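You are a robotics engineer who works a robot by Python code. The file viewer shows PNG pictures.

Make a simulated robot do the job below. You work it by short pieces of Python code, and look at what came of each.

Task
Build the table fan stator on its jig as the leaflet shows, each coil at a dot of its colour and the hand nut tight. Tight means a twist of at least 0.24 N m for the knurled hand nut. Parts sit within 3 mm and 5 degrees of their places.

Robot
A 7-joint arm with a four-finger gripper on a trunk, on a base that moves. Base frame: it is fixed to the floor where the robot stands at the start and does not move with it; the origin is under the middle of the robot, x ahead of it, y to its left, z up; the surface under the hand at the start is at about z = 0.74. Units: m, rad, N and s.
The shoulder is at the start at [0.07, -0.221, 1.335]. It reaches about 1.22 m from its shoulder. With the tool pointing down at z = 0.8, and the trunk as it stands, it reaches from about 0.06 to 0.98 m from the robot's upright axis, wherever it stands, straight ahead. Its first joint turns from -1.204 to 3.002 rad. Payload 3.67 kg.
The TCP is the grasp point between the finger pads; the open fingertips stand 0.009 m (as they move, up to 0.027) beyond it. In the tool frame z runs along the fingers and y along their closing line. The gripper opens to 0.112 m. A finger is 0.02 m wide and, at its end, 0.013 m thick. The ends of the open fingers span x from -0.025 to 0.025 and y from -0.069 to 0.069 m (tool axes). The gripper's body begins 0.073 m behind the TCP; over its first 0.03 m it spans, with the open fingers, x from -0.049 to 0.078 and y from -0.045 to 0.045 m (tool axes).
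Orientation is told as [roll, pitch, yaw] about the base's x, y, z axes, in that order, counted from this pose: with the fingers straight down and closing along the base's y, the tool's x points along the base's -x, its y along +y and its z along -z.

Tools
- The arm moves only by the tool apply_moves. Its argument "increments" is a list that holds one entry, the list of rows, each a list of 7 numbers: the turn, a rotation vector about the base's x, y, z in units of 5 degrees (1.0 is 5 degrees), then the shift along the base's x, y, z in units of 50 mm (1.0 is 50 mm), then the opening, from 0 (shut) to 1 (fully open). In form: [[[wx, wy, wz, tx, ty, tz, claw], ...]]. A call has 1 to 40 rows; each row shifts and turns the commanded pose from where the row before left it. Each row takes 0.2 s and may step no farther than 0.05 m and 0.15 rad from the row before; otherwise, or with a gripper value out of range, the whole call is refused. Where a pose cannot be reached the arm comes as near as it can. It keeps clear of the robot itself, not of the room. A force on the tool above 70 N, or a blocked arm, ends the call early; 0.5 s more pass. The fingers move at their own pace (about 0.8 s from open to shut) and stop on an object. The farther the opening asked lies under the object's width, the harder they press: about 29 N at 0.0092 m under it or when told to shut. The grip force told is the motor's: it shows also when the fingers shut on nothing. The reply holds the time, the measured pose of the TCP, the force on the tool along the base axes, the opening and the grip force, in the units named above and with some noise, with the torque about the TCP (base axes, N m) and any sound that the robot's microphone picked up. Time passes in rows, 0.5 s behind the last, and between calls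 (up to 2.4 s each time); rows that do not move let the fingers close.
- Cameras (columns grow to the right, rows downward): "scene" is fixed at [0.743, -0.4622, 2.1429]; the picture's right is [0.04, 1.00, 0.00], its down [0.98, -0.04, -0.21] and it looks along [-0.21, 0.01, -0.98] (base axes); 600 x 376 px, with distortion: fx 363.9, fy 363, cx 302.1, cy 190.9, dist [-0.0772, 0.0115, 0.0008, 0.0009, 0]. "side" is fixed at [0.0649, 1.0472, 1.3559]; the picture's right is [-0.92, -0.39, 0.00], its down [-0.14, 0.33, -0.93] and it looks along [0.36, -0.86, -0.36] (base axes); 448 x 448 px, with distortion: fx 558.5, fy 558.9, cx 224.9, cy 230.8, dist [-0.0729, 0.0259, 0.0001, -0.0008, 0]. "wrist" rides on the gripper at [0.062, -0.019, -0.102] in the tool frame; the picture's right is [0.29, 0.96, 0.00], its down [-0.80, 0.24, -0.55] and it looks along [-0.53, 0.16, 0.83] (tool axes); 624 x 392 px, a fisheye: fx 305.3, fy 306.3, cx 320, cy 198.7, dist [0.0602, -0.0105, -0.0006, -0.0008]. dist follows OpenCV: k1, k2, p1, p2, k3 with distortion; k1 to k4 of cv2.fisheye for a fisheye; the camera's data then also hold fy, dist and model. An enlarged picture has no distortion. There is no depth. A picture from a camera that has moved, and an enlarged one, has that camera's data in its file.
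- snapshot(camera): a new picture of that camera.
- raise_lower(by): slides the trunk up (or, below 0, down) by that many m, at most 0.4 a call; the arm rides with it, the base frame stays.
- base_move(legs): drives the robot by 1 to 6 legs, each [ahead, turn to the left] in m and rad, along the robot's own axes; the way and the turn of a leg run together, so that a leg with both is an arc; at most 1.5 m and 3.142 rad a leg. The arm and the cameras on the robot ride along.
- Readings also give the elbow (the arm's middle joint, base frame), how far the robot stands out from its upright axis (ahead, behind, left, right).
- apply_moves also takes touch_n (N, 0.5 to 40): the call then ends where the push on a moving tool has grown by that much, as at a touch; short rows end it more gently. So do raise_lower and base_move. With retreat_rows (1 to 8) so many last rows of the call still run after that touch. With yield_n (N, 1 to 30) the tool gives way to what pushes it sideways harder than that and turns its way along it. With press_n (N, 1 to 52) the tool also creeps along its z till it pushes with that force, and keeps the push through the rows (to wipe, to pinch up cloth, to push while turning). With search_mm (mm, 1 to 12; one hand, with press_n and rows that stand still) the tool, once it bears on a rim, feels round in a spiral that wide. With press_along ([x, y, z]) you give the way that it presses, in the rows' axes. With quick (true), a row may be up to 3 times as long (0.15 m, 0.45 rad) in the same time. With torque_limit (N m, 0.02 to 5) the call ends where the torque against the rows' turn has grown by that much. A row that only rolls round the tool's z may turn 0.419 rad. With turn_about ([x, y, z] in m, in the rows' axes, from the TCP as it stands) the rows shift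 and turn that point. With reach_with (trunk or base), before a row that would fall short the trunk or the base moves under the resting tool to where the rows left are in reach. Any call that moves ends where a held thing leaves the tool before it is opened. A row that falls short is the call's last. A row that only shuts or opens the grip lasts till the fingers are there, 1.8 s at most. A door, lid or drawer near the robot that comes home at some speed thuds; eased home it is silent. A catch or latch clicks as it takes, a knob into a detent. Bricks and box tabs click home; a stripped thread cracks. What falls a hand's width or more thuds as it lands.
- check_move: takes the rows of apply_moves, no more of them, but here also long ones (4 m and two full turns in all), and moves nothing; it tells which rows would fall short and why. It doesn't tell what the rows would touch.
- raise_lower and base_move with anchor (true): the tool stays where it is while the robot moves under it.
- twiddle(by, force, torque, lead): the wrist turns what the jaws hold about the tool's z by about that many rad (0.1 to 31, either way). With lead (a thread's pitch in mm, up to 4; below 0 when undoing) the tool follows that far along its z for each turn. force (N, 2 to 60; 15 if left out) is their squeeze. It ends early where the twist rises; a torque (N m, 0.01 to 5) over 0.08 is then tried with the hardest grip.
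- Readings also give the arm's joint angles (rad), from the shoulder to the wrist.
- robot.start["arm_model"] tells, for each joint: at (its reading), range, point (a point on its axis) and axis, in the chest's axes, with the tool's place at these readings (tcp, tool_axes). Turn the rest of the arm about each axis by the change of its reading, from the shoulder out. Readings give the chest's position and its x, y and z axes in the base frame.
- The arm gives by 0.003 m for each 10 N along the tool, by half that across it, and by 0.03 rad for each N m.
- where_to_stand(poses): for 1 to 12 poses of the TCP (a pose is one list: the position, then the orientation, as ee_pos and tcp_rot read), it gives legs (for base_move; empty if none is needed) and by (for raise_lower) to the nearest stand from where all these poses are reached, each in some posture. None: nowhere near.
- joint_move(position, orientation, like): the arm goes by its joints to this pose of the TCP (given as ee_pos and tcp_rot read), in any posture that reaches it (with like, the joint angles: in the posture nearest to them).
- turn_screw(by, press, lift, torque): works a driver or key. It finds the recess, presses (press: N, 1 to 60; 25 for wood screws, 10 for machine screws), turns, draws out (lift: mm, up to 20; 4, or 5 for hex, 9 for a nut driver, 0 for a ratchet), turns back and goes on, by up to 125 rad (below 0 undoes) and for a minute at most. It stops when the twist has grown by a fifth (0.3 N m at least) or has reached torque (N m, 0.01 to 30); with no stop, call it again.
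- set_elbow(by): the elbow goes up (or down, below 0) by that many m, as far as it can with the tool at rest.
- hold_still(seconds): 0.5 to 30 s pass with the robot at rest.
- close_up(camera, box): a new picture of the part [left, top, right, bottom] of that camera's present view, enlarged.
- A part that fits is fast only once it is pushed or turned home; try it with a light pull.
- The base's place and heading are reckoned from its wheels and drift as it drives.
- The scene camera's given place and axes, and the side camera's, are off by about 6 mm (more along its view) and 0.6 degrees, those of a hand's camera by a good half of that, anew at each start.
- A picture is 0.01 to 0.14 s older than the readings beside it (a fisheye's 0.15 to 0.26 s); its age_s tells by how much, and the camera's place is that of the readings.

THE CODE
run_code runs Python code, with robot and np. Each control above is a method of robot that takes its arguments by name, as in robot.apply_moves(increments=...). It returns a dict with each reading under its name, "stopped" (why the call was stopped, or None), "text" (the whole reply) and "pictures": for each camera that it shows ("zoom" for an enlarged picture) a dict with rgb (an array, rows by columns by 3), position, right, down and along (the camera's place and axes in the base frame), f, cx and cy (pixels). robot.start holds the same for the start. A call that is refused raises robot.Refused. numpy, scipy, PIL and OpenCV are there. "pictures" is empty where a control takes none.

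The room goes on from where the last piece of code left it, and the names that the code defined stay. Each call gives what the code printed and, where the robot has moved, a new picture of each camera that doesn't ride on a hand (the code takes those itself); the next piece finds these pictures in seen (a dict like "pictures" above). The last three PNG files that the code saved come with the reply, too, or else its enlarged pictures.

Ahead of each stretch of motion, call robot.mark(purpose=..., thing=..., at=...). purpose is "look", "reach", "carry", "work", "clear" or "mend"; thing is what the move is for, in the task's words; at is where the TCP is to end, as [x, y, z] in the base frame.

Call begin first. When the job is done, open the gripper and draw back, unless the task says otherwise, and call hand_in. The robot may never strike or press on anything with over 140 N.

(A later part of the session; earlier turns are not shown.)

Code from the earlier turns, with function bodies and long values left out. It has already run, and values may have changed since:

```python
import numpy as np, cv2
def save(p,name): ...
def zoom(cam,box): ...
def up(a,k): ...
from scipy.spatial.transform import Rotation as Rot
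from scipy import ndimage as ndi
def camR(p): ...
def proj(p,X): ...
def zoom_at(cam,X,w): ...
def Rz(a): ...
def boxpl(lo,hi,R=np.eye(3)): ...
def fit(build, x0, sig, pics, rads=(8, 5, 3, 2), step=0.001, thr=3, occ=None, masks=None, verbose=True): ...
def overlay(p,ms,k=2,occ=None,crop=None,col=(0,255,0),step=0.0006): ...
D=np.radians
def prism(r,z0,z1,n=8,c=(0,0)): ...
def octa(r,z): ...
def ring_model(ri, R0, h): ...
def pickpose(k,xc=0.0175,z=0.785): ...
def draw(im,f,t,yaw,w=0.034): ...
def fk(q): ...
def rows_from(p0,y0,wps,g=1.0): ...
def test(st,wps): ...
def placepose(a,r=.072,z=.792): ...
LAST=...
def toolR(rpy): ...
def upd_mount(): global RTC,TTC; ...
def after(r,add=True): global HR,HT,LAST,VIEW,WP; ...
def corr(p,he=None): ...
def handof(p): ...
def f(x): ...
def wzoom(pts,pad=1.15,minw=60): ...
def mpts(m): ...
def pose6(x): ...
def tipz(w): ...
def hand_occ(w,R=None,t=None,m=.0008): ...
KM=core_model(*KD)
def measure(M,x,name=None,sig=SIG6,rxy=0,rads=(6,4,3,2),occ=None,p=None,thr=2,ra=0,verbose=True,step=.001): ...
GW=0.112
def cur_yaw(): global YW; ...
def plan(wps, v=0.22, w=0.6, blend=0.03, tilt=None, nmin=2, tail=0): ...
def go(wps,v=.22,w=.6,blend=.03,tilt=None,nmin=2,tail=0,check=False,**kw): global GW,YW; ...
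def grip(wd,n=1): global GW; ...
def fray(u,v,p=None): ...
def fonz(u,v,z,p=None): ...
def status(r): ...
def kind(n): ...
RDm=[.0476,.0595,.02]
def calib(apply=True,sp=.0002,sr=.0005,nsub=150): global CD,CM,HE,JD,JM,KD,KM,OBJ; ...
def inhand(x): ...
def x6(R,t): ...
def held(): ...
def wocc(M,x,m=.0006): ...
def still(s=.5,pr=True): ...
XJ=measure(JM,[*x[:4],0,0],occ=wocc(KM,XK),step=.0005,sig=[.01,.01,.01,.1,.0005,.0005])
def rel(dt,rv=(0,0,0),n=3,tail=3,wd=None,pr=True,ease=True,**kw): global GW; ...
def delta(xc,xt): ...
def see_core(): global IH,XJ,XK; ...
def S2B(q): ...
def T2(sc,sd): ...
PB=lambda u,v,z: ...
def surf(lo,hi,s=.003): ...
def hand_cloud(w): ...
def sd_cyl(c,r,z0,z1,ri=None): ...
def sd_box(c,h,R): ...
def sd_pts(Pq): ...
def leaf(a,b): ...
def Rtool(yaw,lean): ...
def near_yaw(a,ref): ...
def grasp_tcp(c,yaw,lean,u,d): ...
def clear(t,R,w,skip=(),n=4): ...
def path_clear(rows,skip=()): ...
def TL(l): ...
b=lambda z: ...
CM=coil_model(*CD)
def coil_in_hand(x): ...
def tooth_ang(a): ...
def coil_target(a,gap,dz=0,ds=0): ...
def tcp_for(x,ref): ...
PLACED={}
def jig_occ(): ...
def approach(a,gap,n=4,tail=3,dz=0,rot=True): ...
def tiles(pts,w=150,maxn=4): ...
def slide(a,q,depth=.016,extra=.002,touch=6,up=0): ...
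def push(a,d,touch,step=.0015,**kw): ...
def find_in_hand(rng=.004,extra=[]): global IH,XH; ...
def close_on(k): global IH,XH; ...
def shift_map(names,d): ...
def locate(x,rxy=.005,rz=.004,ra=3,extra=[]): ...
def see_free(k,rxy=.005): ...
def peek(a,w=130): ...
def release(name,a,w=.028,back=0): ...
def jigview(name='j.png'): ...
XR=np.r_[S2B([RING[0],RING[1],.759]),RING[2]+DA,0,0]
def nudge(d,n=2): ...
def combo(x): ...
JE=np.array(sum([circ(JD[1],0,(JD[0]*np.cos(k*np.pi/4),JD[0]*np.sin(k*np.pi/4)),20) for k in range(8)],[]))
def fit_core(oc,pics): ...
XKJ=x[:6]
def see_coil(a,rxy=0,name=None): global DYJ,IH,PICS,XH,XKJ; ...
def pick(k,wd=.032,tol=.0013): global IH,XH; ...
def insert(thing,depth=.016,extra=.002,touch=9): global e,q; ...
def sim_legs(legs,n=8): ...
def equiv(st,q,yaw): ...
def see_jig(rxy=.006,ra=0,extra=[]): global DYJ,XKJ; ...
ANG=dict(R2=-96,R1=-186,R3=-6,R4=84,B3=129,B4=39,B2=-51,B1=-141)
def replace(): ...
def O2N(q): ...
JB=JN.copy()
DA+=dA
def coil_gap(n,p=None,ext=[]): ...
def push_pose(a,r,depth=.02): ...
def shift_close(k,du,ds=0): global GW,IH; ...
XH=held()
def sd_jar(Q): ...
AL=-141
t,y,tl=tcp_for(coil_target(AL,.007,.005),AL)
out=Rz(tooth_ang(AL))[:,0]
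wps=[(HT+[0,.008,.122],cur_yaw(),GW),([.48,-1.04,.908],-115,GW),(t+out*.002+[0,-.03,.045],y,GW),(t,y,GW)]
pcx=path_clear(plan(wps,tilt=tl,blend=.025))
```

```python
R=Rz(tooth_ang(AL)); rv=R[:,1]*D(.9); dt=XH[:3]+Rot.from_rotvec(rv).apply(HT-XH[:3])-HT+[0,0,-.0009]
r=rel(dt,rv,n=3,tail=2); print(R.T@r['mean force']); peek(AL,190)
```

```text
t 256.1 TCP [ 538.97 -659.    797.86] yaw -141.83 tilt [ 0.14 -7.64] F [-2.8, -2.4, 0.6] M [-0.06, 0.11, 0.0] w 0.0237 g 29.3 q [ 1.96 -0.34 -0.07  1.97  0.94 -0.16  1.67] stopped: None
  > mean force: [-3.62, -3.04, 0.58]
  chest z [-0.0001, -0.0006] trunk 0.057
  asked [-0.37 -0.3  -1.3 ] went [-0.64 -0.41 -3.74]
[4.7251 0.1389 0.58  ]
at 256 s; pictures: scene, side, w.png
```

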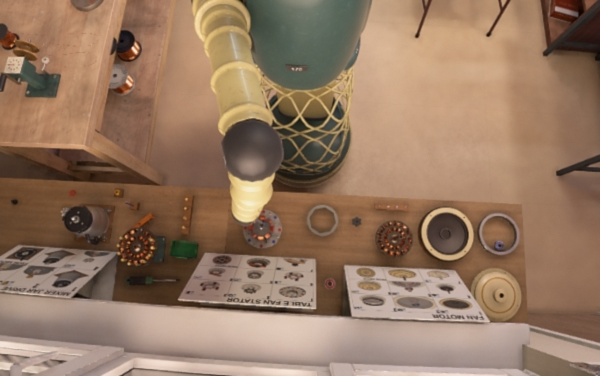

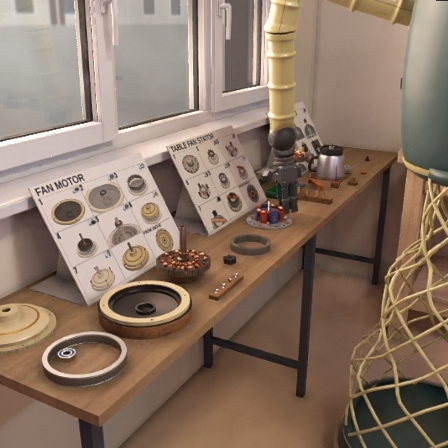

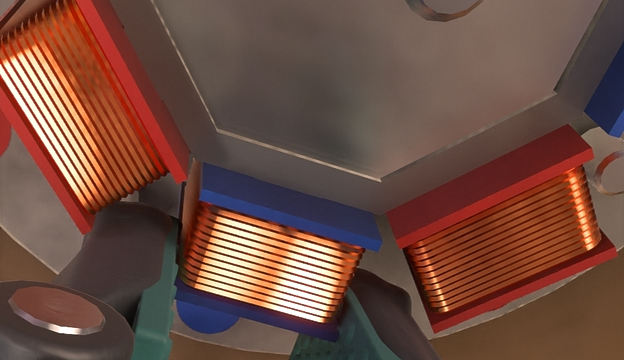

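```python
release('B1',AL,w=.027,back=.0014)
out=Rz(tooth_ang(AL))[:,0]; t=HT+out*.002+[0,0,.055]
go([(t,cur_yaw(),.028)],v=.12,tilt=TL(6),tail=2)
def scB(p):
    q={k:v for k,v in p.items()}; q['position']=S2B(p['position']); q['right'],q['down'],q['along']=(Rz(DA)@camR(p)).T; return q
def scene_gaps(ext=[]):
    p=scB(zoom_at('scene',[.5921,-.6093,.765],70)); x=fit(lambda x:(JE,[],*pose6(x)),[JB[0],JB[1],.7465,D(-6.86),0,0],[.003,.003,.0001,.03,1e-4,1e-4],[p],rads=(6,3,2),verbose=False); c=x[:3]+[0,0,.0218]; print('jig',x[:3]*1e3,np.degrees(x[3]),fit.last['inl'])
    p=scB(zoom_at('scene',[.5921,-.6093,.775],52)); ms=[]
    X={n:np.r_[c+Rz(tooth_ang(ANG[n]))@[.0386,0,0],tooth_ang(ANG[n]),0,0] for n in ANG}
    for n,x0 in X.items():
        A=x0[3]; oc=wocc(KM,[*(c+[0,0,.01]),XKJ[3],0,0],.0004)+sum([wocc(CM,v,.0003) for m,v in X.items() if m!=n],[])+wocc((None,[prism(.03,-.03,.01)]),[*c,0,0,0])+ext
        b=lambda z:(*CM,Rz(A+z[2]),x0[:3]+Rz(A)@[z[0],z[1],-.0002]); best=None
        for g0 in(0,.0012,.0024):
            z=fit(b,[g0,0,0],[.002,.001,.02],[p],rads=(3,2,2),occ=[oc],verbose=False,thr=3)
            if best is None or fit.last['inl']>best[0]: best=(fit.last['inl'],z)
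        z=best[1]; print(n,'outer face r %.2f side %.2f yaw %.1f inl %.2f'%(46.1+z[0]*1e3,z[1]*1e3,np.degrees(z[2]),best[0])); ms.append(b(z))
    save(overlay(p,ms,k=2,step=.001)[40:-40,250:-250],'j.png')
scene_gaps()
```

```text
t 257.0 TCP [ 539.93 -658.78  798.85] yaw -141.94 tilt [ 0.19 -7.23] F [-1.1, -1.3, -0.3] M [0.0, 0.01, -0.02] w 0.0264 g 0.0 q [ 1.97 -0.34 -0.06  1.97  0.94 -0.15  1.67] stopped: None
  chest z [0.0001, -0.0009] trunk 0.057
  asked [-1.1  -0.87  0.  ] went [0.95 0.23 0.99]
t 258.9 TCP [ 537.47 -660.34  853.96] yaw -141.91 tilt [-0.16 -6.15] F [0.5, 1.0, 0.0] M [0.02, -0.04, -0.01] w 0.0264 g 0.1 q [ 2.08 -0.32 -0.04  2.05  0.94 -0.18  1.65] stopped: None
  > mean force: [0.04, 0.45, 0.0]
  chest z [0.0002, -0.0005] trunk 0.057
  err [-0.89 -0.33  0.11]
jig [ 591.2154 -617.7865  746.5149] -6.8090799699104005 0.9125
R2 outer face r 46.32 side 0.04 yaw -1.0 inl 0.91
R1 outer face r 47.07 side -0.08 yaw 0.1 inl 0.57
R3 outer face r 46.72 side -0.31 yaw -1.2 inl 0.75
R4 outer face r 45.99 side -0.56 yaw -1.5 inl 0.80
B3 outer face r 46.06 side -1.15 yaw -1.1 inl 0.87
B4 outer face r 48.54 side -0.41 yaw -5.2 inl 0.49
B2 outer face r 46.52 side -0.12 yaw -0.8 inl 0.92
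B1 outer face r 45.92 side -0.19 yaw -1.2 inl 0.71
at 259 s; pictures: scene, side, j.png
```

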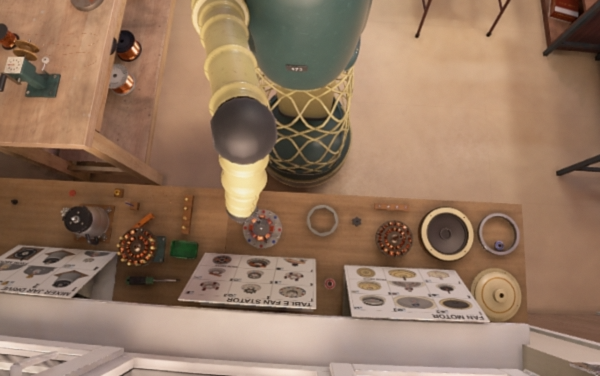

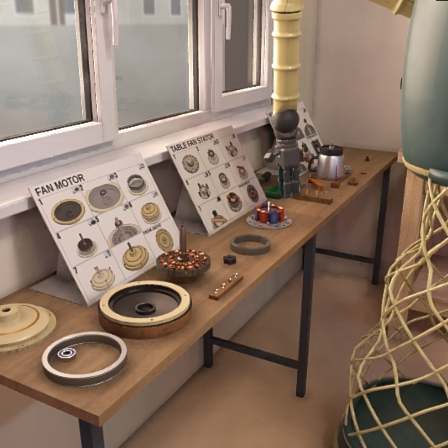

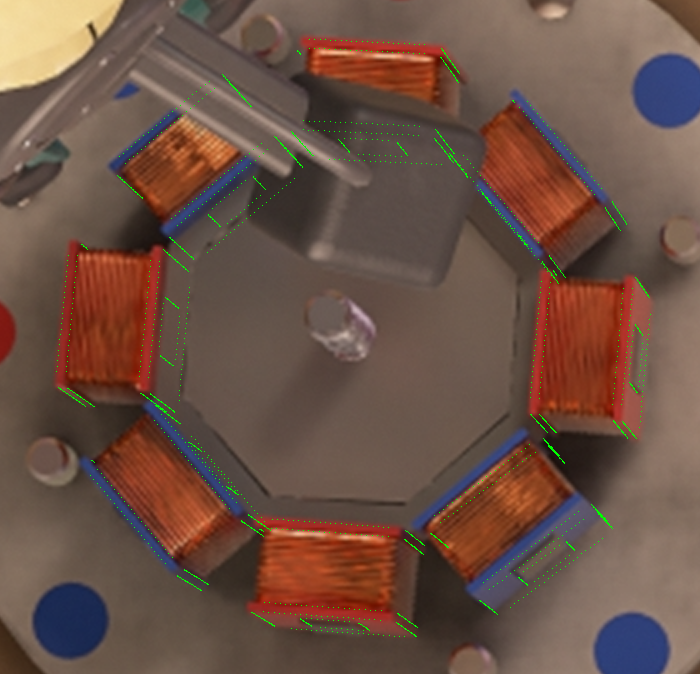

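```python
XKJ[2]=.7785; XKJ[3]=D(-7.5); replace()
RM=ring_model(.0476,.0595,.02)
def ring_tcp(x,ref,depth=.007):
    y=np.degrees(x[3]); y+=45*np.round((ref-y)/45); return x[:3]-Rz(D(y))@[0,.0511,0]+[0,0,tipz(.017)-depth],y
XR[:2]+=[-.002,-.001]; g,y=ring_tcp(XR,-83)
robot.mark(purpose='reach',thing='outer ring',at=list(g))
go([(g+[0,0,.07],y,.032),(g+[0,0,.03],y,.032)],v=.15,w=.7,blend=.03,tail=5,check=True); still(.5,False)
def see_ring(x,rxy=0,extra=[],sig=[.01,.01,.01,.1,.003,.003],free=False):
    x=measure(RM,x,rxy=rxy,occ=extra,sig=sig,verbose=False); oc=hand_occ(LAST['grip_width'])+extra; pics=tiles(mpts((*RM,*pose6(x))),170); im=measure.im
    if free: x=fit(lambda z:(*ring_model(*z[6:]),*pose6(z)),[*x,*RDm],[*sig,5e-4,1e-5,5e-4],pics,rads=(6,4,3,2),occ=[oc]*len(pics),thr=1.5); print(x[6:]*1e3)
    else: x=fit(lambda z:(*RM,*pose6(z)),x,sig,pics,rads=(6,4,3,2),occ=[oc]*len(pics),thr=1.5,verbose=False)
    print('  ring',(x[:3]*1e3).round(2),np.degrees(x[3:6]).round(2),'n %d inl %.2f'%(len(fit.last['r']),fit.last['inl'])); save(im,'w.png'); return x
z=see_ring(XR,.005,free=True); scene_gaps()
```

```text
Traceback (most recent call last):
  File "code84", line 8, in <module>
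    go([(g+[0,0,.07],y,.032),(g+[0,0,.03],y,.032)],v=.15,w=.7,blend=.03,tail=5,check=True); still(.5,False)
    ~~^^^^^^^^^^^^^^^^^^^^^^^^^^^^^^^^^^^^^^^^^^^^^^^^^^^^^^^^^^^^^^^^^^^^^^^^^^^^^^^^^^^^
  File "code17", line 32, in go
    c=robot.check_move(increments=[rows])['text']; assert c.startswith('every'),c
                                                          ~~~~~~~~~~~~^^^^^^^^^
AssertionError: would fall short: row 6, 7, 8, 9, 10, 11, 12, 13 (row 6: the arm would meet the robot's body; short by 0.028 m and 0.105 rad; another posture of the arm reaches the last pose; with reach_with the robot looks for a place from which the rows are in reach)
at 259 s; pictures: scene, side
```

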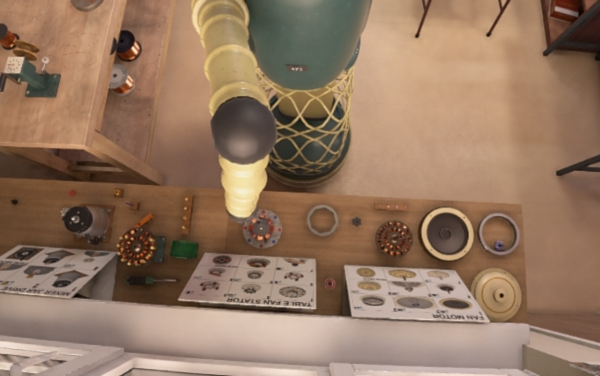

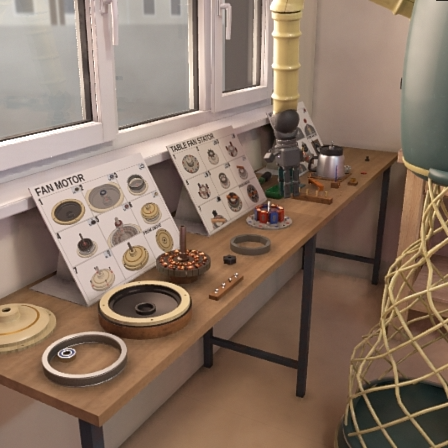

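```python
for ref in(-38,7,52,97):
    g,y=ring_tcp(XR,ref); gj,yj=ring_tcp(np.r_[XKJ[:2],.80,XKJ[3],0,0],ref-14)
    rows=plan([(g+[0,0,.07],y,.032),(g+[0,0,.03],y,.032)],v=.15,w=.7)+rows_from(g+[0,0,.03],y,[(g,y),(g+[0,0,.09],y),(gj+[0,0,.05],yj),(gj,yj)],.3)
    print(ref,g,len(rows),robot.check_move(increments=[rows[:40]])['text'][:200])
```

```text
-38 [ 0.5415 -0.4263  0.7787] 21 every row is in reach
7 [ 0.5791 -0.437   0.7787] 26 every row is in reach
52 [ 0.6133 -0.4179  0.7787] 32 every row is in reach
97 [ 0.624  -0.3803  0.7787] 38 every row is in reach
at 259 s; pictures: scene, side
```

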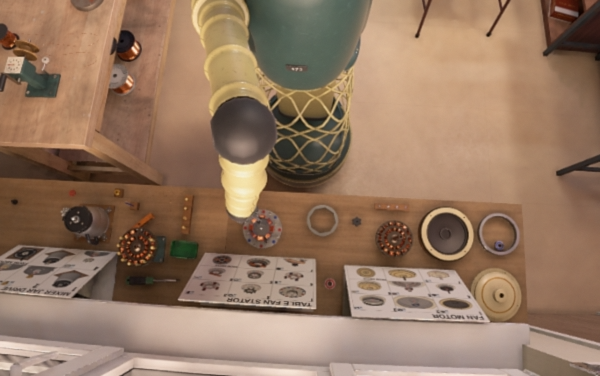

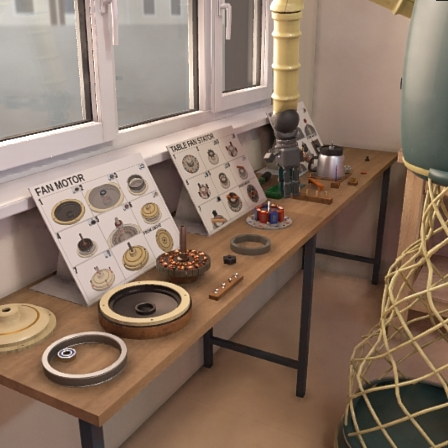

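```python
g,y=ring_tcp(XR,-38)
robot.mark(purpose='reach',thing='outer ring',at=list(g))
go([(g+[0,0,.07],y,.032),(g+[0,0,.03],y,.032)],v=.15,w=.7,blend=.03,tail=5,check=True); still(.5,False)
def see_ring(x,rxy=0,extra=[],sig=[.01,.01,.01,.1,.003,.003],free=False):
    x=measure(RM,x,rxy=rxy,occ=extra,sig=sig,verbose=False); oc=hand_occ(LAST['grip_width'])+extra; pics=tiles(mpts((*RM,*pose6(x))),170); im=measure.im
    if free: x=fit(lambda z:(*ring_model(*z[6:]),*pose6(z)),[*x,*RDm],[*sig,5e-4,1e-5,5e-4],pics,rads=(6,4,3,2),occ=[oc]*len(pics),thr=1.5); print(x[6:]*1e3)
    else: x=fit(lambda z:(*RM,*pose6(z)),x,sig,pics,rads=(6,4,3,2),occ=[oc]*len(pics),thr=1.5,verbose=False)
    print('  ring',(x[:3]*1e3).round(2),np.degrees(x[3:6]).round(2),'n %d inl %.2f'%(len(fit.last['r']),fit.last['inl'])); save(im,'w.png'); return x
z=see_ring(XR,.005,free=True); scene_gaps()
```

```text
t 266.0 TCP [ 542.82 -426.64  810.07] yaw -38.45 tilt [-0.01  0.03] F [0.2, -0.5, -0.5] M [-0.01, 0.0, -0.01] w 0.0323 g 0.0 q [ 1.91 -0.19  0.48  1.92 -1.54 -0.39  2.41] stopped: None
  > mean force: [0.41, 0.01, -0.17]
  chest z [0.0002, -0.0004] trunk 0.057
  err [ 1.3  -0.32  1.35]
n [(237, 252), (142, 146), (316, 328), (172, 183)] med|r| 0.07 inl 0.95
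[47.6844 59.4999 20.1822]
  ring [ 574.08 -388.72  758.37] [ 6.67 -0.09  0.17] n 867 inl 0.95
jig [ 591.2057 -617.8085  746.5168] -6.807689983876754 0.96875
R2 outer face r 47.82 side -0.32 yaw 0.2 inl 0.80
R1 outer face r 45.40 side -1.01 yaw -0.5 inl 0.66
R3 outer face r 46.71 side 0.22 yaw -0.4 inl 0.76
R4 outer face r 46.01 side 0.03 yaw -0.5 inl 0.73
B3 outer face r 46.03 side -0.88 yaw 0.0 inl 0.93
B4 outer face r 46.50 side -0.65 yaw 0.6 inl 0.90
B2 outer face r 46.55 side 0.33 yaw 0.0 inl 0.93
B1 outer face r 45.94 side 0.32 yaw 0.0 inl 0.76
at 267 s; pictures: scene, side, w.png, j.png
```

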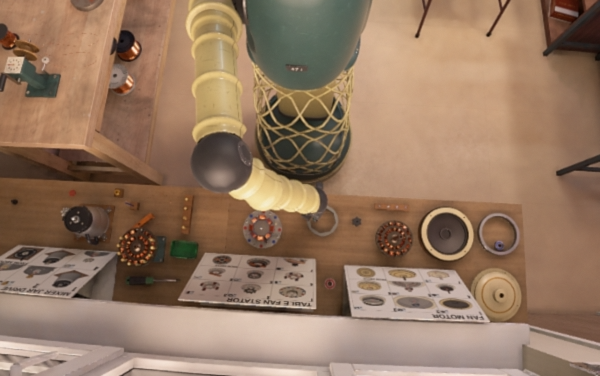

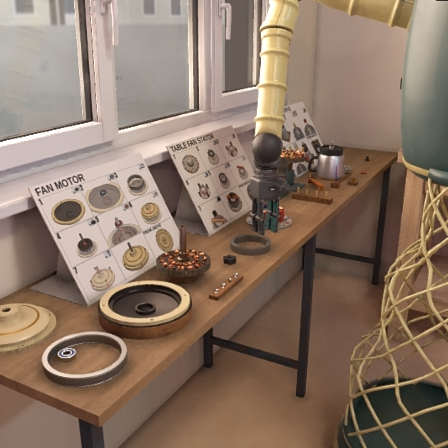

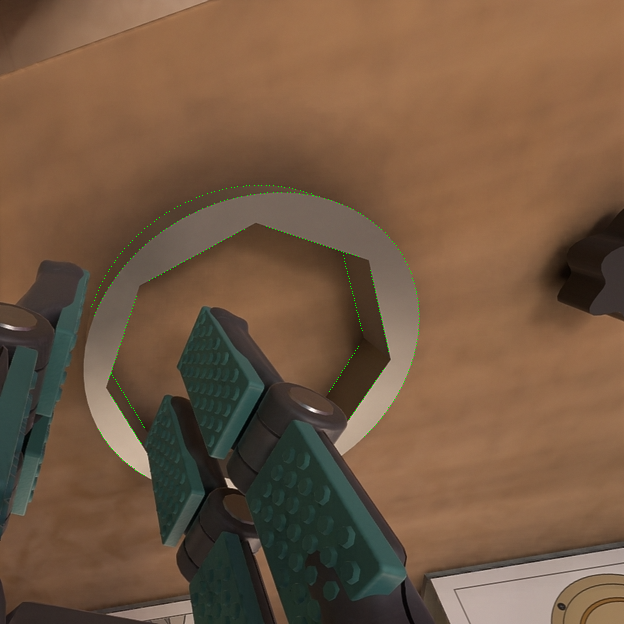

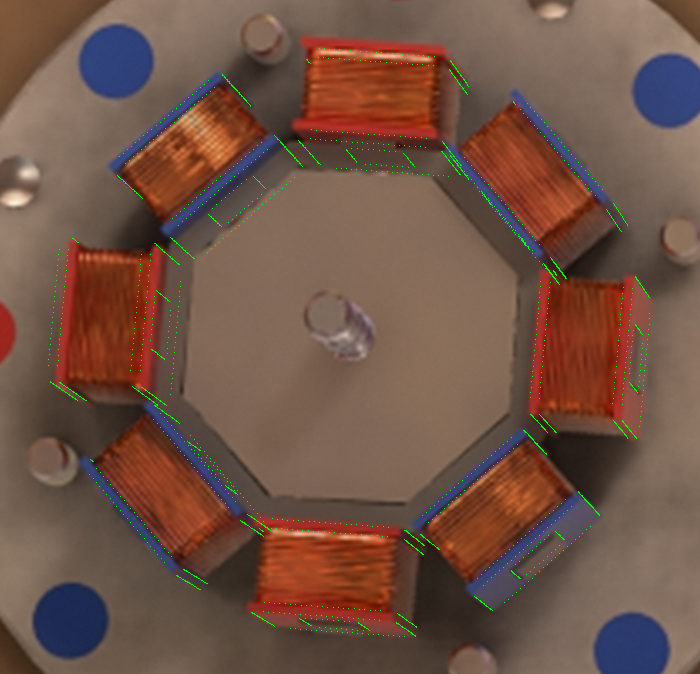

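```python
RDm=[.04768,.0595,.02]; RM=ring_model(*RDm); XR=z[:6]
def profiles(zt=.0406):
    p=scB(zoom_at('scene',[.5921,-.6093,.775],52)); c=np.array([.5912,-.6178,.7465+zt]); rs=np.arange(.026,.054,.0001); ims=[]
    for n in ANG:
        A=tooth_ang(ANG[n]); Rr,Tt=np.meshgrid(rs,np.arange(-.014,.014,.0001)); uv=proj(p,np.c_[Rr.ravel(),Tt.ravel(),0*Tt.ravel()]@Rz(A).T+c).reshape(*Rr.shape,2).astype(np.float32)
        im=cv2.remap(p['rgb'],uv[...,0],uv[...,1],cv2.INTER_CUBIC).copy(); pr=im[70:210].astype(float).mean(0)
        f=(pr[:,2]-pr[:,0]) if n[0]=='B' else (pr[:,0]+.8*pr[:,2]-2*pr[:,1]); g=np.gradient(ndi.gaussian_filter1d(pr[:,2] if n[0]=='B' else pr[:,2]-.6*pr[:,1],1.5)); m=(rs>.0425)&(rs<.048)
        print(n,'flange inner edge+1.5: %.1f'%(rs[m][g[m].argmax()]*1e3+1.5),'peak+.75: %.1f'%(rs[m][f[m].argmax()]*1e3+.75))
        for r_,cl in((.0311,(0,255,0)),(.0461,(0,255,0)),(.0477,(255,255,0))): im[::6,int((r_-.026)/.0001)]=cl
        cv2.putText(im,n,(3,18),0,.6,(255,255,255),1); ims.append(im)
    save(np.vstack([np.hstack(ims[:4]),np.hstack(ims[4:])]),'j.png')
profiles()
```

```text
R2 flange inner edge+1.5: 46.4 peak+.75: 46.3
R1 flange inner edge+1.5: 46.0 peak+.75: 47.0
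R3 flange inner edge+1.5: 47.0 peak+.75: 46.6
R4 flange inner edge+1.5: 46.3 peak+.75: 46.1
B3 flange inner edge+1.5: 46.2 peak+.75: 46.1
B4 flange inner edge+1.5: 46.7 peak+.75: 46.5
B2 flange inner edge+1.5: 46.8 peak+.75: 46.7
B1 flange inner edge+1.5: 46.3 peak+.75: 46.1
at 267 s; pictures: j.png
```

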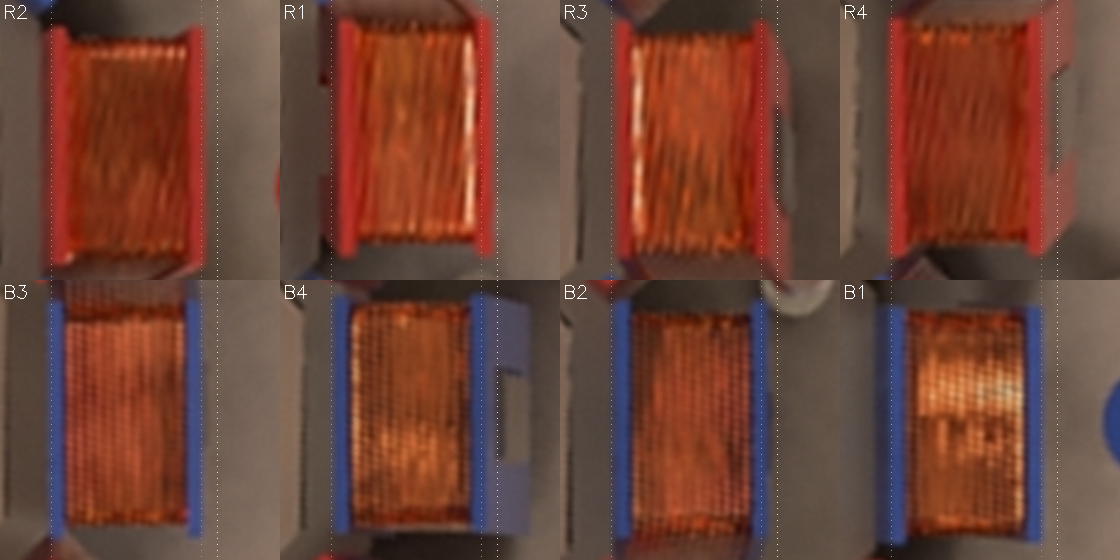

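```python
g,y=ring_tcp(XR,-38,.0072)
go([(g,y+.3,.029)],v=.05,tail=3); XR=see_ring(XR,.003); IH=inhand(XR); dep=tipz(.017)-IH[1][2]; print(IH[1]*1e3,'depth',dep*1e3)
if .0062<dep<.0082 and abs(IH[1][1]-.0511)<.002 and abs(IH[1][0])<.002:
    grip(0); XR=see_ring(XR,.003,sig=[.01,.01,.01,.1,.03,.03]); IH=inhand(XR); print(IH,'depth',(tipz(LAST['grip_width'])-IH[1][2])*1e3)
```

```text
t 268.4 TCP [ 542.86 -427.99  777.68] yaw -37.99 tilt [-0.02  0.2 ] F [0.3, -0.2, -0.2] M [0.0, 0.03, 0.0] w 0.0295 g 0.0 q [ 1.84 -0.18  0.46  1.88 -1.6  -0.39  2.43] stopped: None
  > mean force: [0.1, -0.31, 0.02]
  chest z [0.0002, -0.0001] trunk 0.057
  err [ 0.48  0.82 -0.21]
  ring [ 573.79 -387.53  759.11] [ 6.6  -0.03  0.17] n 751 inl 0.96
[ 0.467  50.9258 18.5589] depth 8.157247665148702
t 269.2 TCP [ 543.15 -427.89  777.45] yaw -38.00 tilt [0.02 0.24] F [-0.3, 1.8, 1.4] M [-0.21, 0.01, 0.0] w 0.016 g 29.2 q [ 1.84 -0.18  0.46  1.88 -1.6  -0.39  2.43] stopped: None
  > mean force: [0.09, 0.69, 0.36]
  chest z [0.0002, -0.0001] trunk 0.057
  ring [ 575.77 -389.35  759.26] [ 4.13 -0.14  0.23] n 612 inl 0.94
(array([[-0.7417,  0.6707,  0.0026],
       [ 0.6707,  0.7417,  0.0049],
       [ 0.0013,  0.0053, -1.    ]]), array([-0.0021,  0.0504,  0.0182])) depth 8.451469315970316
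at 269 s; pictures: scene, side, w.png
```

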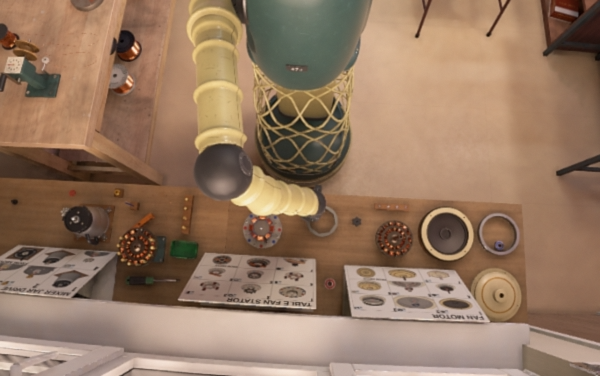

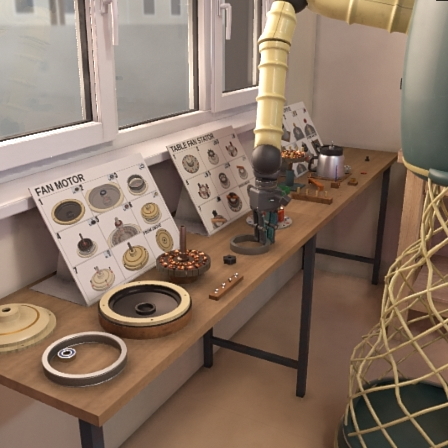

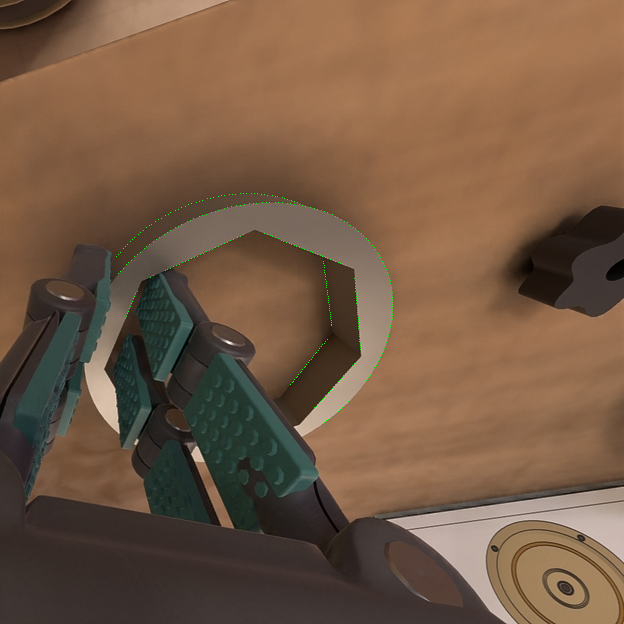

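```python
XT=np.r_[XKJ[:2],.7785,D(-7.4),0,0]
robot.mark(purpose='carry',thing='outer ring',at=list(tcp_for(XT+[0,0,.018,0,0,0],-50)[0]))
rel([0,0,.018],n=6,tail=3); XR=see_ring(held(),.003,sig=[.01,.01,.01,.1,.1,.1]); IH=inhand(XR); print(IH)
still(1.5); XR=see_ring(held(),.002,sig=[.01,.01,.01,.1,.1,.1]); IH=inhand(XR); print(IH)
```

```text
t 271.1 TCP [ 544.14 -428.02  794.47] yaw -37.95 tilt [-0.24  0.05] F [-0.2, -0.3, -5.3] M [-0.24, 0.16, -0.03] w 0.016 g 28.1 q [ 1.88 -0.18  0.48  1.9  -1.57 -0.4   2.41] stopped: None
  > mean force: [0.11, -0.2, -5.41]
  chest z [0.0005, -0.0001] trunk 0.057
  asked [ 0.  0. 18.] went [ 0.99 -0.12 17.01]
  ring [ 576.74 -389.44  775.36] [ 4.24 -1.18  0.76] n 651 inl 1.00
(array([[-0.7409,  0.6716,  0.003 ],
       [ 0.6715,  0.7407,  0.0203],
       [ 0.0114,  0.0171, -0.9998]]), array([-0.002 ,  0.0505,  0.0189]))
t 272.6 [ 544.15 -428.01  794.37] yaw -37.95 [-0.18 -0.15] [0.0004, -0.0001] [-0.21, 0.02, -5.37] [0.2, 0.2, -5.7]
  ring [ 576.75 -389.41  775.27] [ 4.25 -1.22  0.78] n 651 inl 1.00
(array([[-0.7409,  0.6717,  0.0033],
       [ 0.6716,  0.7407,  0.0211],
       [ 0.0118,  0.0179, -0.9998]]), array([-0.002 ,  0.0506,  0.0189]))
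at 273 s; pictures: scene, side, w.png
```

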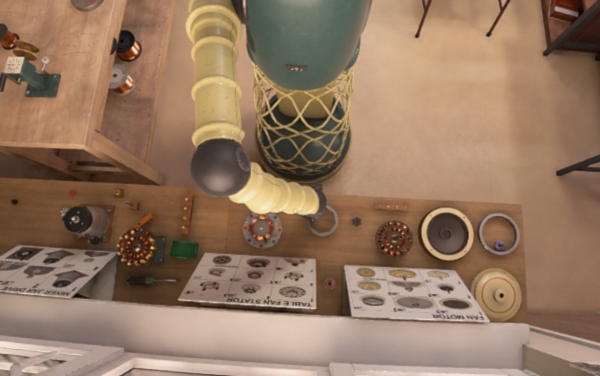

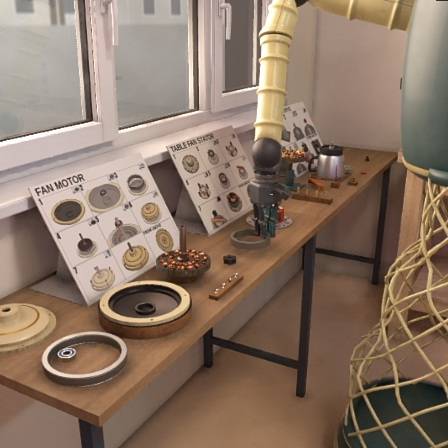

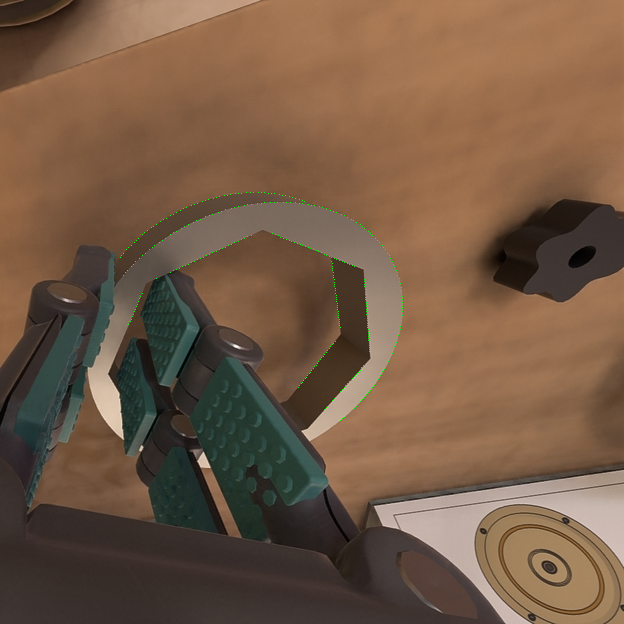

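```python
t,y,tl=tcp_for(XT+[0,0,.034,0,0,0],-50)
go([([HT[0],HT[1]-.02,t[2]+.036],cur_yaw(),0),(t+[0,0,.036],y,0),(t,y,0)],v=.1,blend=.018,tilt=tl,tail=5,check=True); still(.5,False)
def flange_edges():
    E=[]
    for k in range(8):
        R=Rz(k*np.pi/4)
        for s in(-1,1):
            for r in(.0319,.0455): E.append((R@[r-.0005,s*.0118,.00875],R@[r+.0005,s*.0118,.00875]))
    return np.array(E)
def see_ring_jig():
    global XR,IH,XJ
    XR=see_ring(held(),0,extra=jig_occ(),sig=[.003,.003,.003,.05,.05,.05]); IH=inhand(XR)
    oc=wocc(RM,XR,.0008)+sum([wocc((None,[boxpl([-.0075,-.0118,-.019],[.009,.0118,.019])]),x,.0012) for x in PLACED.values()],[])+wocc((None,[prism(.005,0,.035,12),prism(.03,-.03,-.003)]),XKJ,0)
    M=(np.concatenate([JE,np.array(octa(.0269,.0318))]),[]); XJ=measure(M,[*XKJ[:2],XKJ[2]-.0318,D(-6.85),0,0],rxy=.004,occ=oc,sig=[.01,.01,.01,.1,.002,.002],verbose=False,step=.0005)
    pics=tiles(mpts((*M,*pose6(XJ))),170); oc=oc+hand_occ(LAST['grip_width'])
    XJ=fit(lambda x:(JE,[],*pose6(x)),[*XJ[:4],0,0],[.01,.01,.01,.005,.001,.001],pics,rads=(6,4,3,2),occ=[oc]*len(pics),verbose=False,step=.0005); print('  jig',(XJ[:3]*1e3).round(2),np.degrees(XJ[3:]).round(2),len(fit.last['r']),'inl %.2f'%fit.last['inl'],(fit.last['sd'][:3]*1e3).round(2))
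    XKJ[:3]=XJ[:3]+[0,0,.0318]; replace(); R,t=pose6(XR); d=t+R@[0,0,-.02]-XKJ[:3]; print('  ring bottom - core top',(d*1e3).round(2),'yaw to jig %.2f'%np.degrees(XR[3]-XJ[3]))
    p=wzoom(mpts((*RM,R,t)),pad=1.1); save(overlay(p,[(*RM,R,t),(*M,*pose6(XJ))],k=1.3,occ=hand_occ(LAST['grip_width']),step=.001),'w.png'); return d
d=see_ring_jig()
```

```text
t 278.0 TCP [ 548.61 -651.4   828.68] yaw -49.42 tilt [1.52 0.14] F [-0.2, 0.1, -5.9] M [-0.13, 0.22, 0.01] w 0.016 g 29.1 q [ 1.98  0.16  0.27  2.05 -1.8  -0.29  2.49] stopped: None
  > mean force: [0.14, -0.15, -5.66]
  chest z [0.0004, -0.0002] trunk 0.057
  err [-1.78 -1.15 -1.65]
  ring [ 588.69 -619.43  810.75] [-7.24 -0.1   0.07] n 652 inl 1.00
  jig [ 591.49 -618.45  745.82] [-6.86 -0.01  0.01] 162 inl 1.00 [0.05 0.06 0.17]
  ring bottom - core top [-2.83 -1.02 13.14] yaw to jig -0.38
at 278 s; pictures: scene, side, w.png
```

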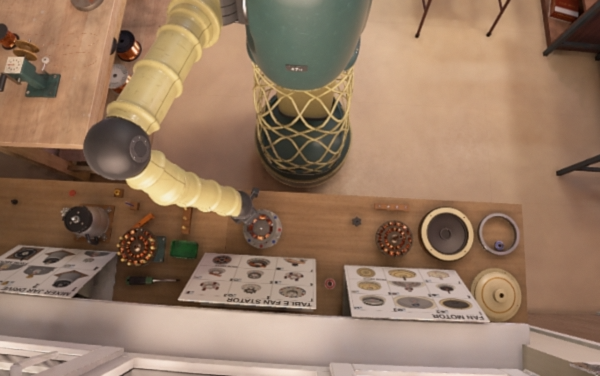

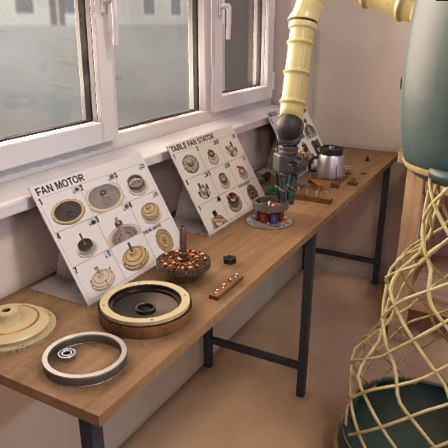

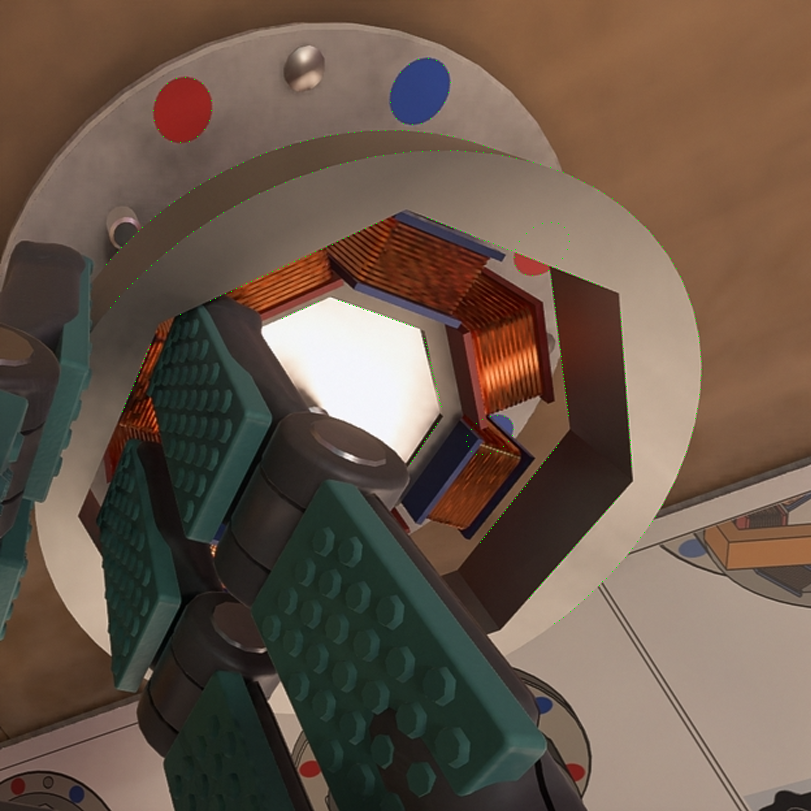

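```python
def scene_ring():
    p=scB(zoom_at('scene',[.5921,-.6093,.78],70)); oc=hand_occ(LAST['grip_width'],m=.003)+wocc((None,[prism(.06,.07,.5,12)]),[*HT,0,0,0])
    xj=fit(lambda x:(JE,[],*pose6(x)),[.5912,-.6178,.7465,D(-6.81),0,0],[.003,.003,.00001,.03,1e-5,1e-5],[p],rads=(4,3,2),verbose=False,occ=[oc+wocc(RM,XR,.002)])
    x=XR.copy(); x[:3]+=xj[:3]-XJ[:3]; x=fit(lambda x:(*RM,*pose6(x)),x,[.003,.003,.00001,.03,1e-4,1e-4],[p],rads=(4,3,2),verbose=False,occ=[oc])
    print('  overhead: ring - jig',((x[:2]-xj[:2])*1e3).round(2),'yaw %.2f inl %.2f'%(np.degrees(x[3]-xj[3]),fit.last['inl'])); save(up(p['rgb'][30:-30,140:-140],2),'j.png')
scene_ring()
goal=np.array([-.0001,0,.0105]); rel(goal-d,n=4,tail=4); d=see_ring_jig(); scene_ring()
```

```text
overhead: ring - jig [-3.08 -1.49] yaw -0.56 inl 0.76
t 280.8 TCP [ 550.68 -650.25  828.41] yaw -49.46 tilt [1.48 0.09] F [0.2, 0.3, -5.1] M [-0.17, 0.24, 0.01] w 0.016 g 29.2 q [ 1.98  0.16  0.27  2.04 -1.78 -0.29  2.48] stopped: None
  > mean force: [0.14, -0.2, -5.38]
  chest z [0.0004, 0.0] trunk 0.057
  asked [ 2.73  1.02 -2.64] went [ 2.07  0.94 -0.26]
  ring [ 590.75 -618.56  810.52] [-7.22 -0.22  0.16] n 652 inl 0.98
  jig [ 590.44 -619.28  747.36] [-6.87 -0.01  0.01] 168 inl 1.00 [0.03 0.04 0.15]
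  ring bottom - core top [ 0.26  0.64 11.35] yaw to jig -0.35
  overhead: ring - jig [-0.15  0.04] yaw -0.44 inl 0.79
at 281 s; pictures: scene, side, w.png, j.png
```

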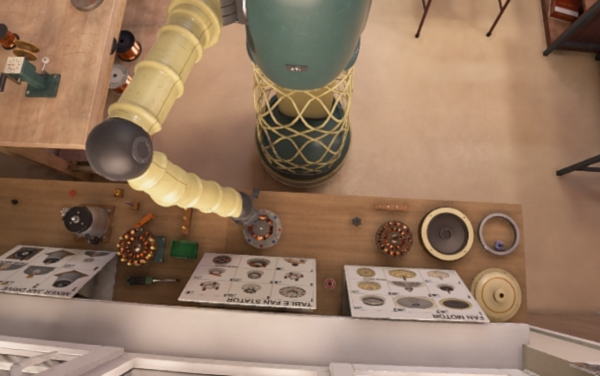

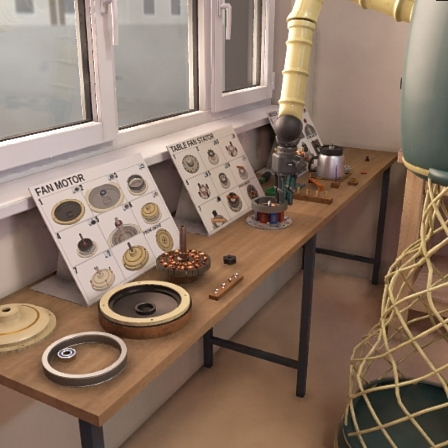

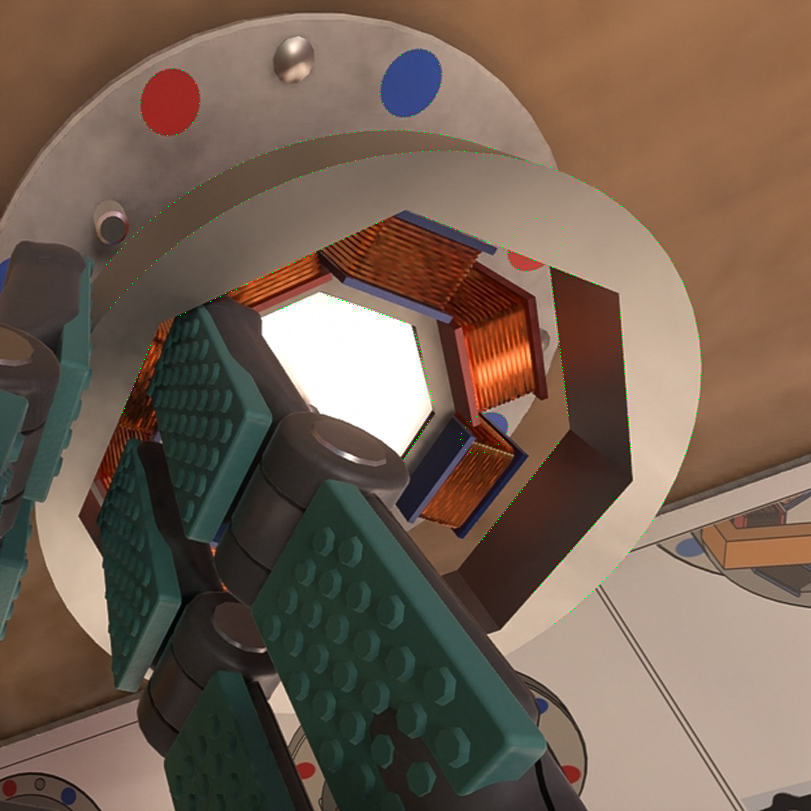

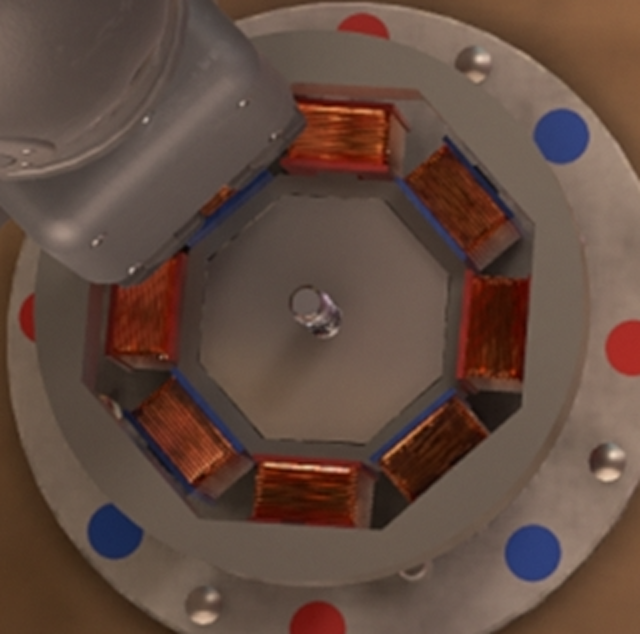

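```python
st=[[-.0001,-.0003,-.0007],[0,0,-.0008],[0,0,-.001],[0,0,-.001],[0,0,-.0015],[.00015,0,-.002],[.00015,0,-.002],[0,0,-.0015],[0,0,-.001],[0,0,-.001],[0,0,-.001]]
r=robot.apply_moves(increments=[[[0,0,0,*map(float,np.array(s)/.05),0] for s in st]+[[0]*7]*2],touch_n=4); after(r); status(r); d=see_ring_jig(); scene_ring()
```

```text
t 283.7 TCP [ 551.06 -651.47  814.56] yaw -49.45 tilt [1.61 0.18] F [-1.2, -0.6, -4.0] M [-0.2, 0.18, -0.02] w 0.016 g 28.4 q [ 1.95  0.17  0.28  2.03 -1.82 -0.3   2.49] stopped: stopped in row 12: the force on the tool changed by as much as was asked; the commanded pose now lies on the row's line, as far along as the tool got
  > stopped in row 12: the force on the tool changed by as much as was asked; the commanded pose now lies on the row's line, as far along as the tool got
  chest z [0.0003, -0.0004] trunk 0.058
  ring [ 591.22 -619.67  796.53] [-7.27  0.04  0.04] n 523 inl 0.98
  jig [ 590.84 -620.02  745.69] [-6.86 -0.01  0.  ] 142 inl 1.00 [0.05 0.06 0.17]
  ring bottom - core top [ 0.37  0.37 -0.95] yaw to jig -0.41
  overhead: ring - jig [-0.27  0.05] yaw -0.53 inl 0.74
at 284 s; pictures: scene, side, w.png, j.png
```

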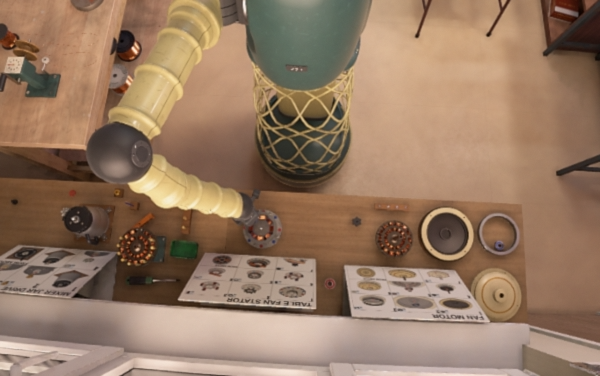

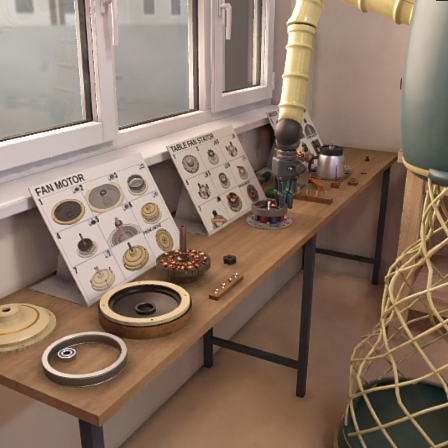

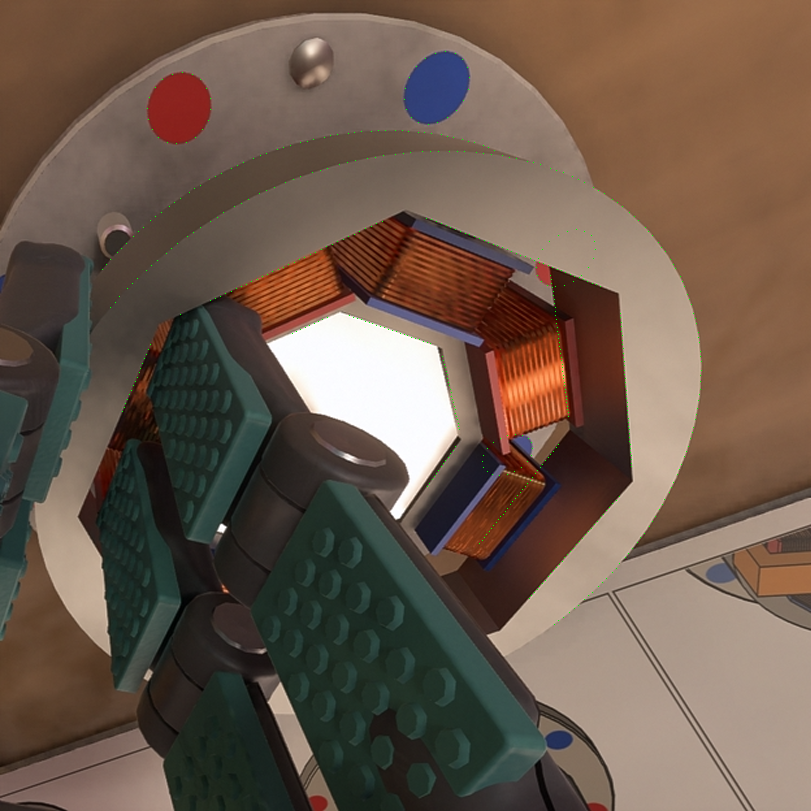

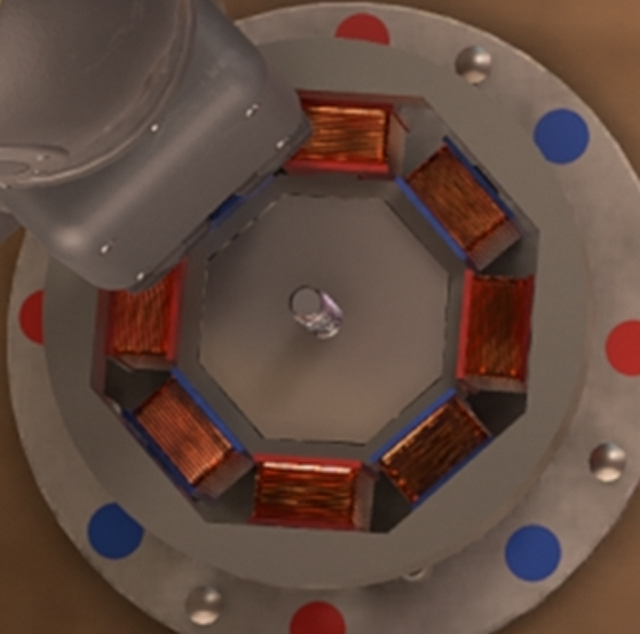

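```python
Ms=[];Fs=[]
for i in range(3): r=still(.5,False); Ms.append(r['ft_torque']); Fs.append(r['mean force'])
print(np.mean(Fs,0),np.mean(Ms,0)); d=see_ring_jig()
def side_ring(XRr=None):
    p=zoom('side',[246,192,294,240]); xj=fit(lambda x:(JE,[prism(.062,.012,.052,16)],*pose6(x)),[.5925,-.5713,.746,D(-5.9),0,0],[.01,.03,.01,.03,1e-5,1e-5],[p],rads=(4,3,2),verbose=False,step=.0005)
    los=xj[:3]-p['position']; xj[:3]=p['position']+los/np.linalg.norm(los)*np.linalg.norm(np.array([.592,-.607,.7465])-p['position'])
    xj=fit(lambda x:(JE,[prism(.062,.012,.052,16)],*pose6(x)),xj,[.003,.003,.003,.03,.01,.01],[p],rads=(4,3,2),verbose=False,step=.0005); Rj,tj=pose6(xj); print('side jig',xj,fit.last['inl'])
    h=(XR[2]-XJ[2]) if XRr is None else XRr
    b=lambda z:(*RM,Rj@Rot.from_rotvec([z[1],z[2],0]).as_matrix()@Rz(z[3]),tj+Rj@[0,0,z[0]]); z=fit(b,[h,0,0,-.008],[.003,.02,.02,.02],[p],rads=(6,4,3,2),verbose=False,thr=2); print('ring top over plate %.2f'%(z[0]*1e3),np.degrees(z[1:]).round(2),fit.last['inl'])
    save(overlay(p,[b(z),(JE,[prism(.062,.012,.052,16)],Rj,tj)],k=2,step=.0015)[:700],'j.png'); return z
side_ring()
```

```text
[-0.1133  0.09   -4.9433] [-0.1733  0.2167 -0.0067]
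  ring [ 591.21 -619.56  796.55] [-7.26  0.01  0.06] n 529 inl 0.98
  jig [ 590.8  -619.89  745.73] [-6.85 -0.01  0.  ] 142 inl 1.00 [0.05 0.06 0.17]
  ring bottom - core top [ 0.39  0.34 -0.97] yaw to jig -0.41
side jig [ 0.6031 -0.6035  0.7339 -0.1001  0.0075 -0.0013] 1.0
ring top over plate 51.39 [ 0.14 -0.08 -0.5 ] 0.7980884109916367
at 285 s; pictures: scene, side, w.png, j.png
```

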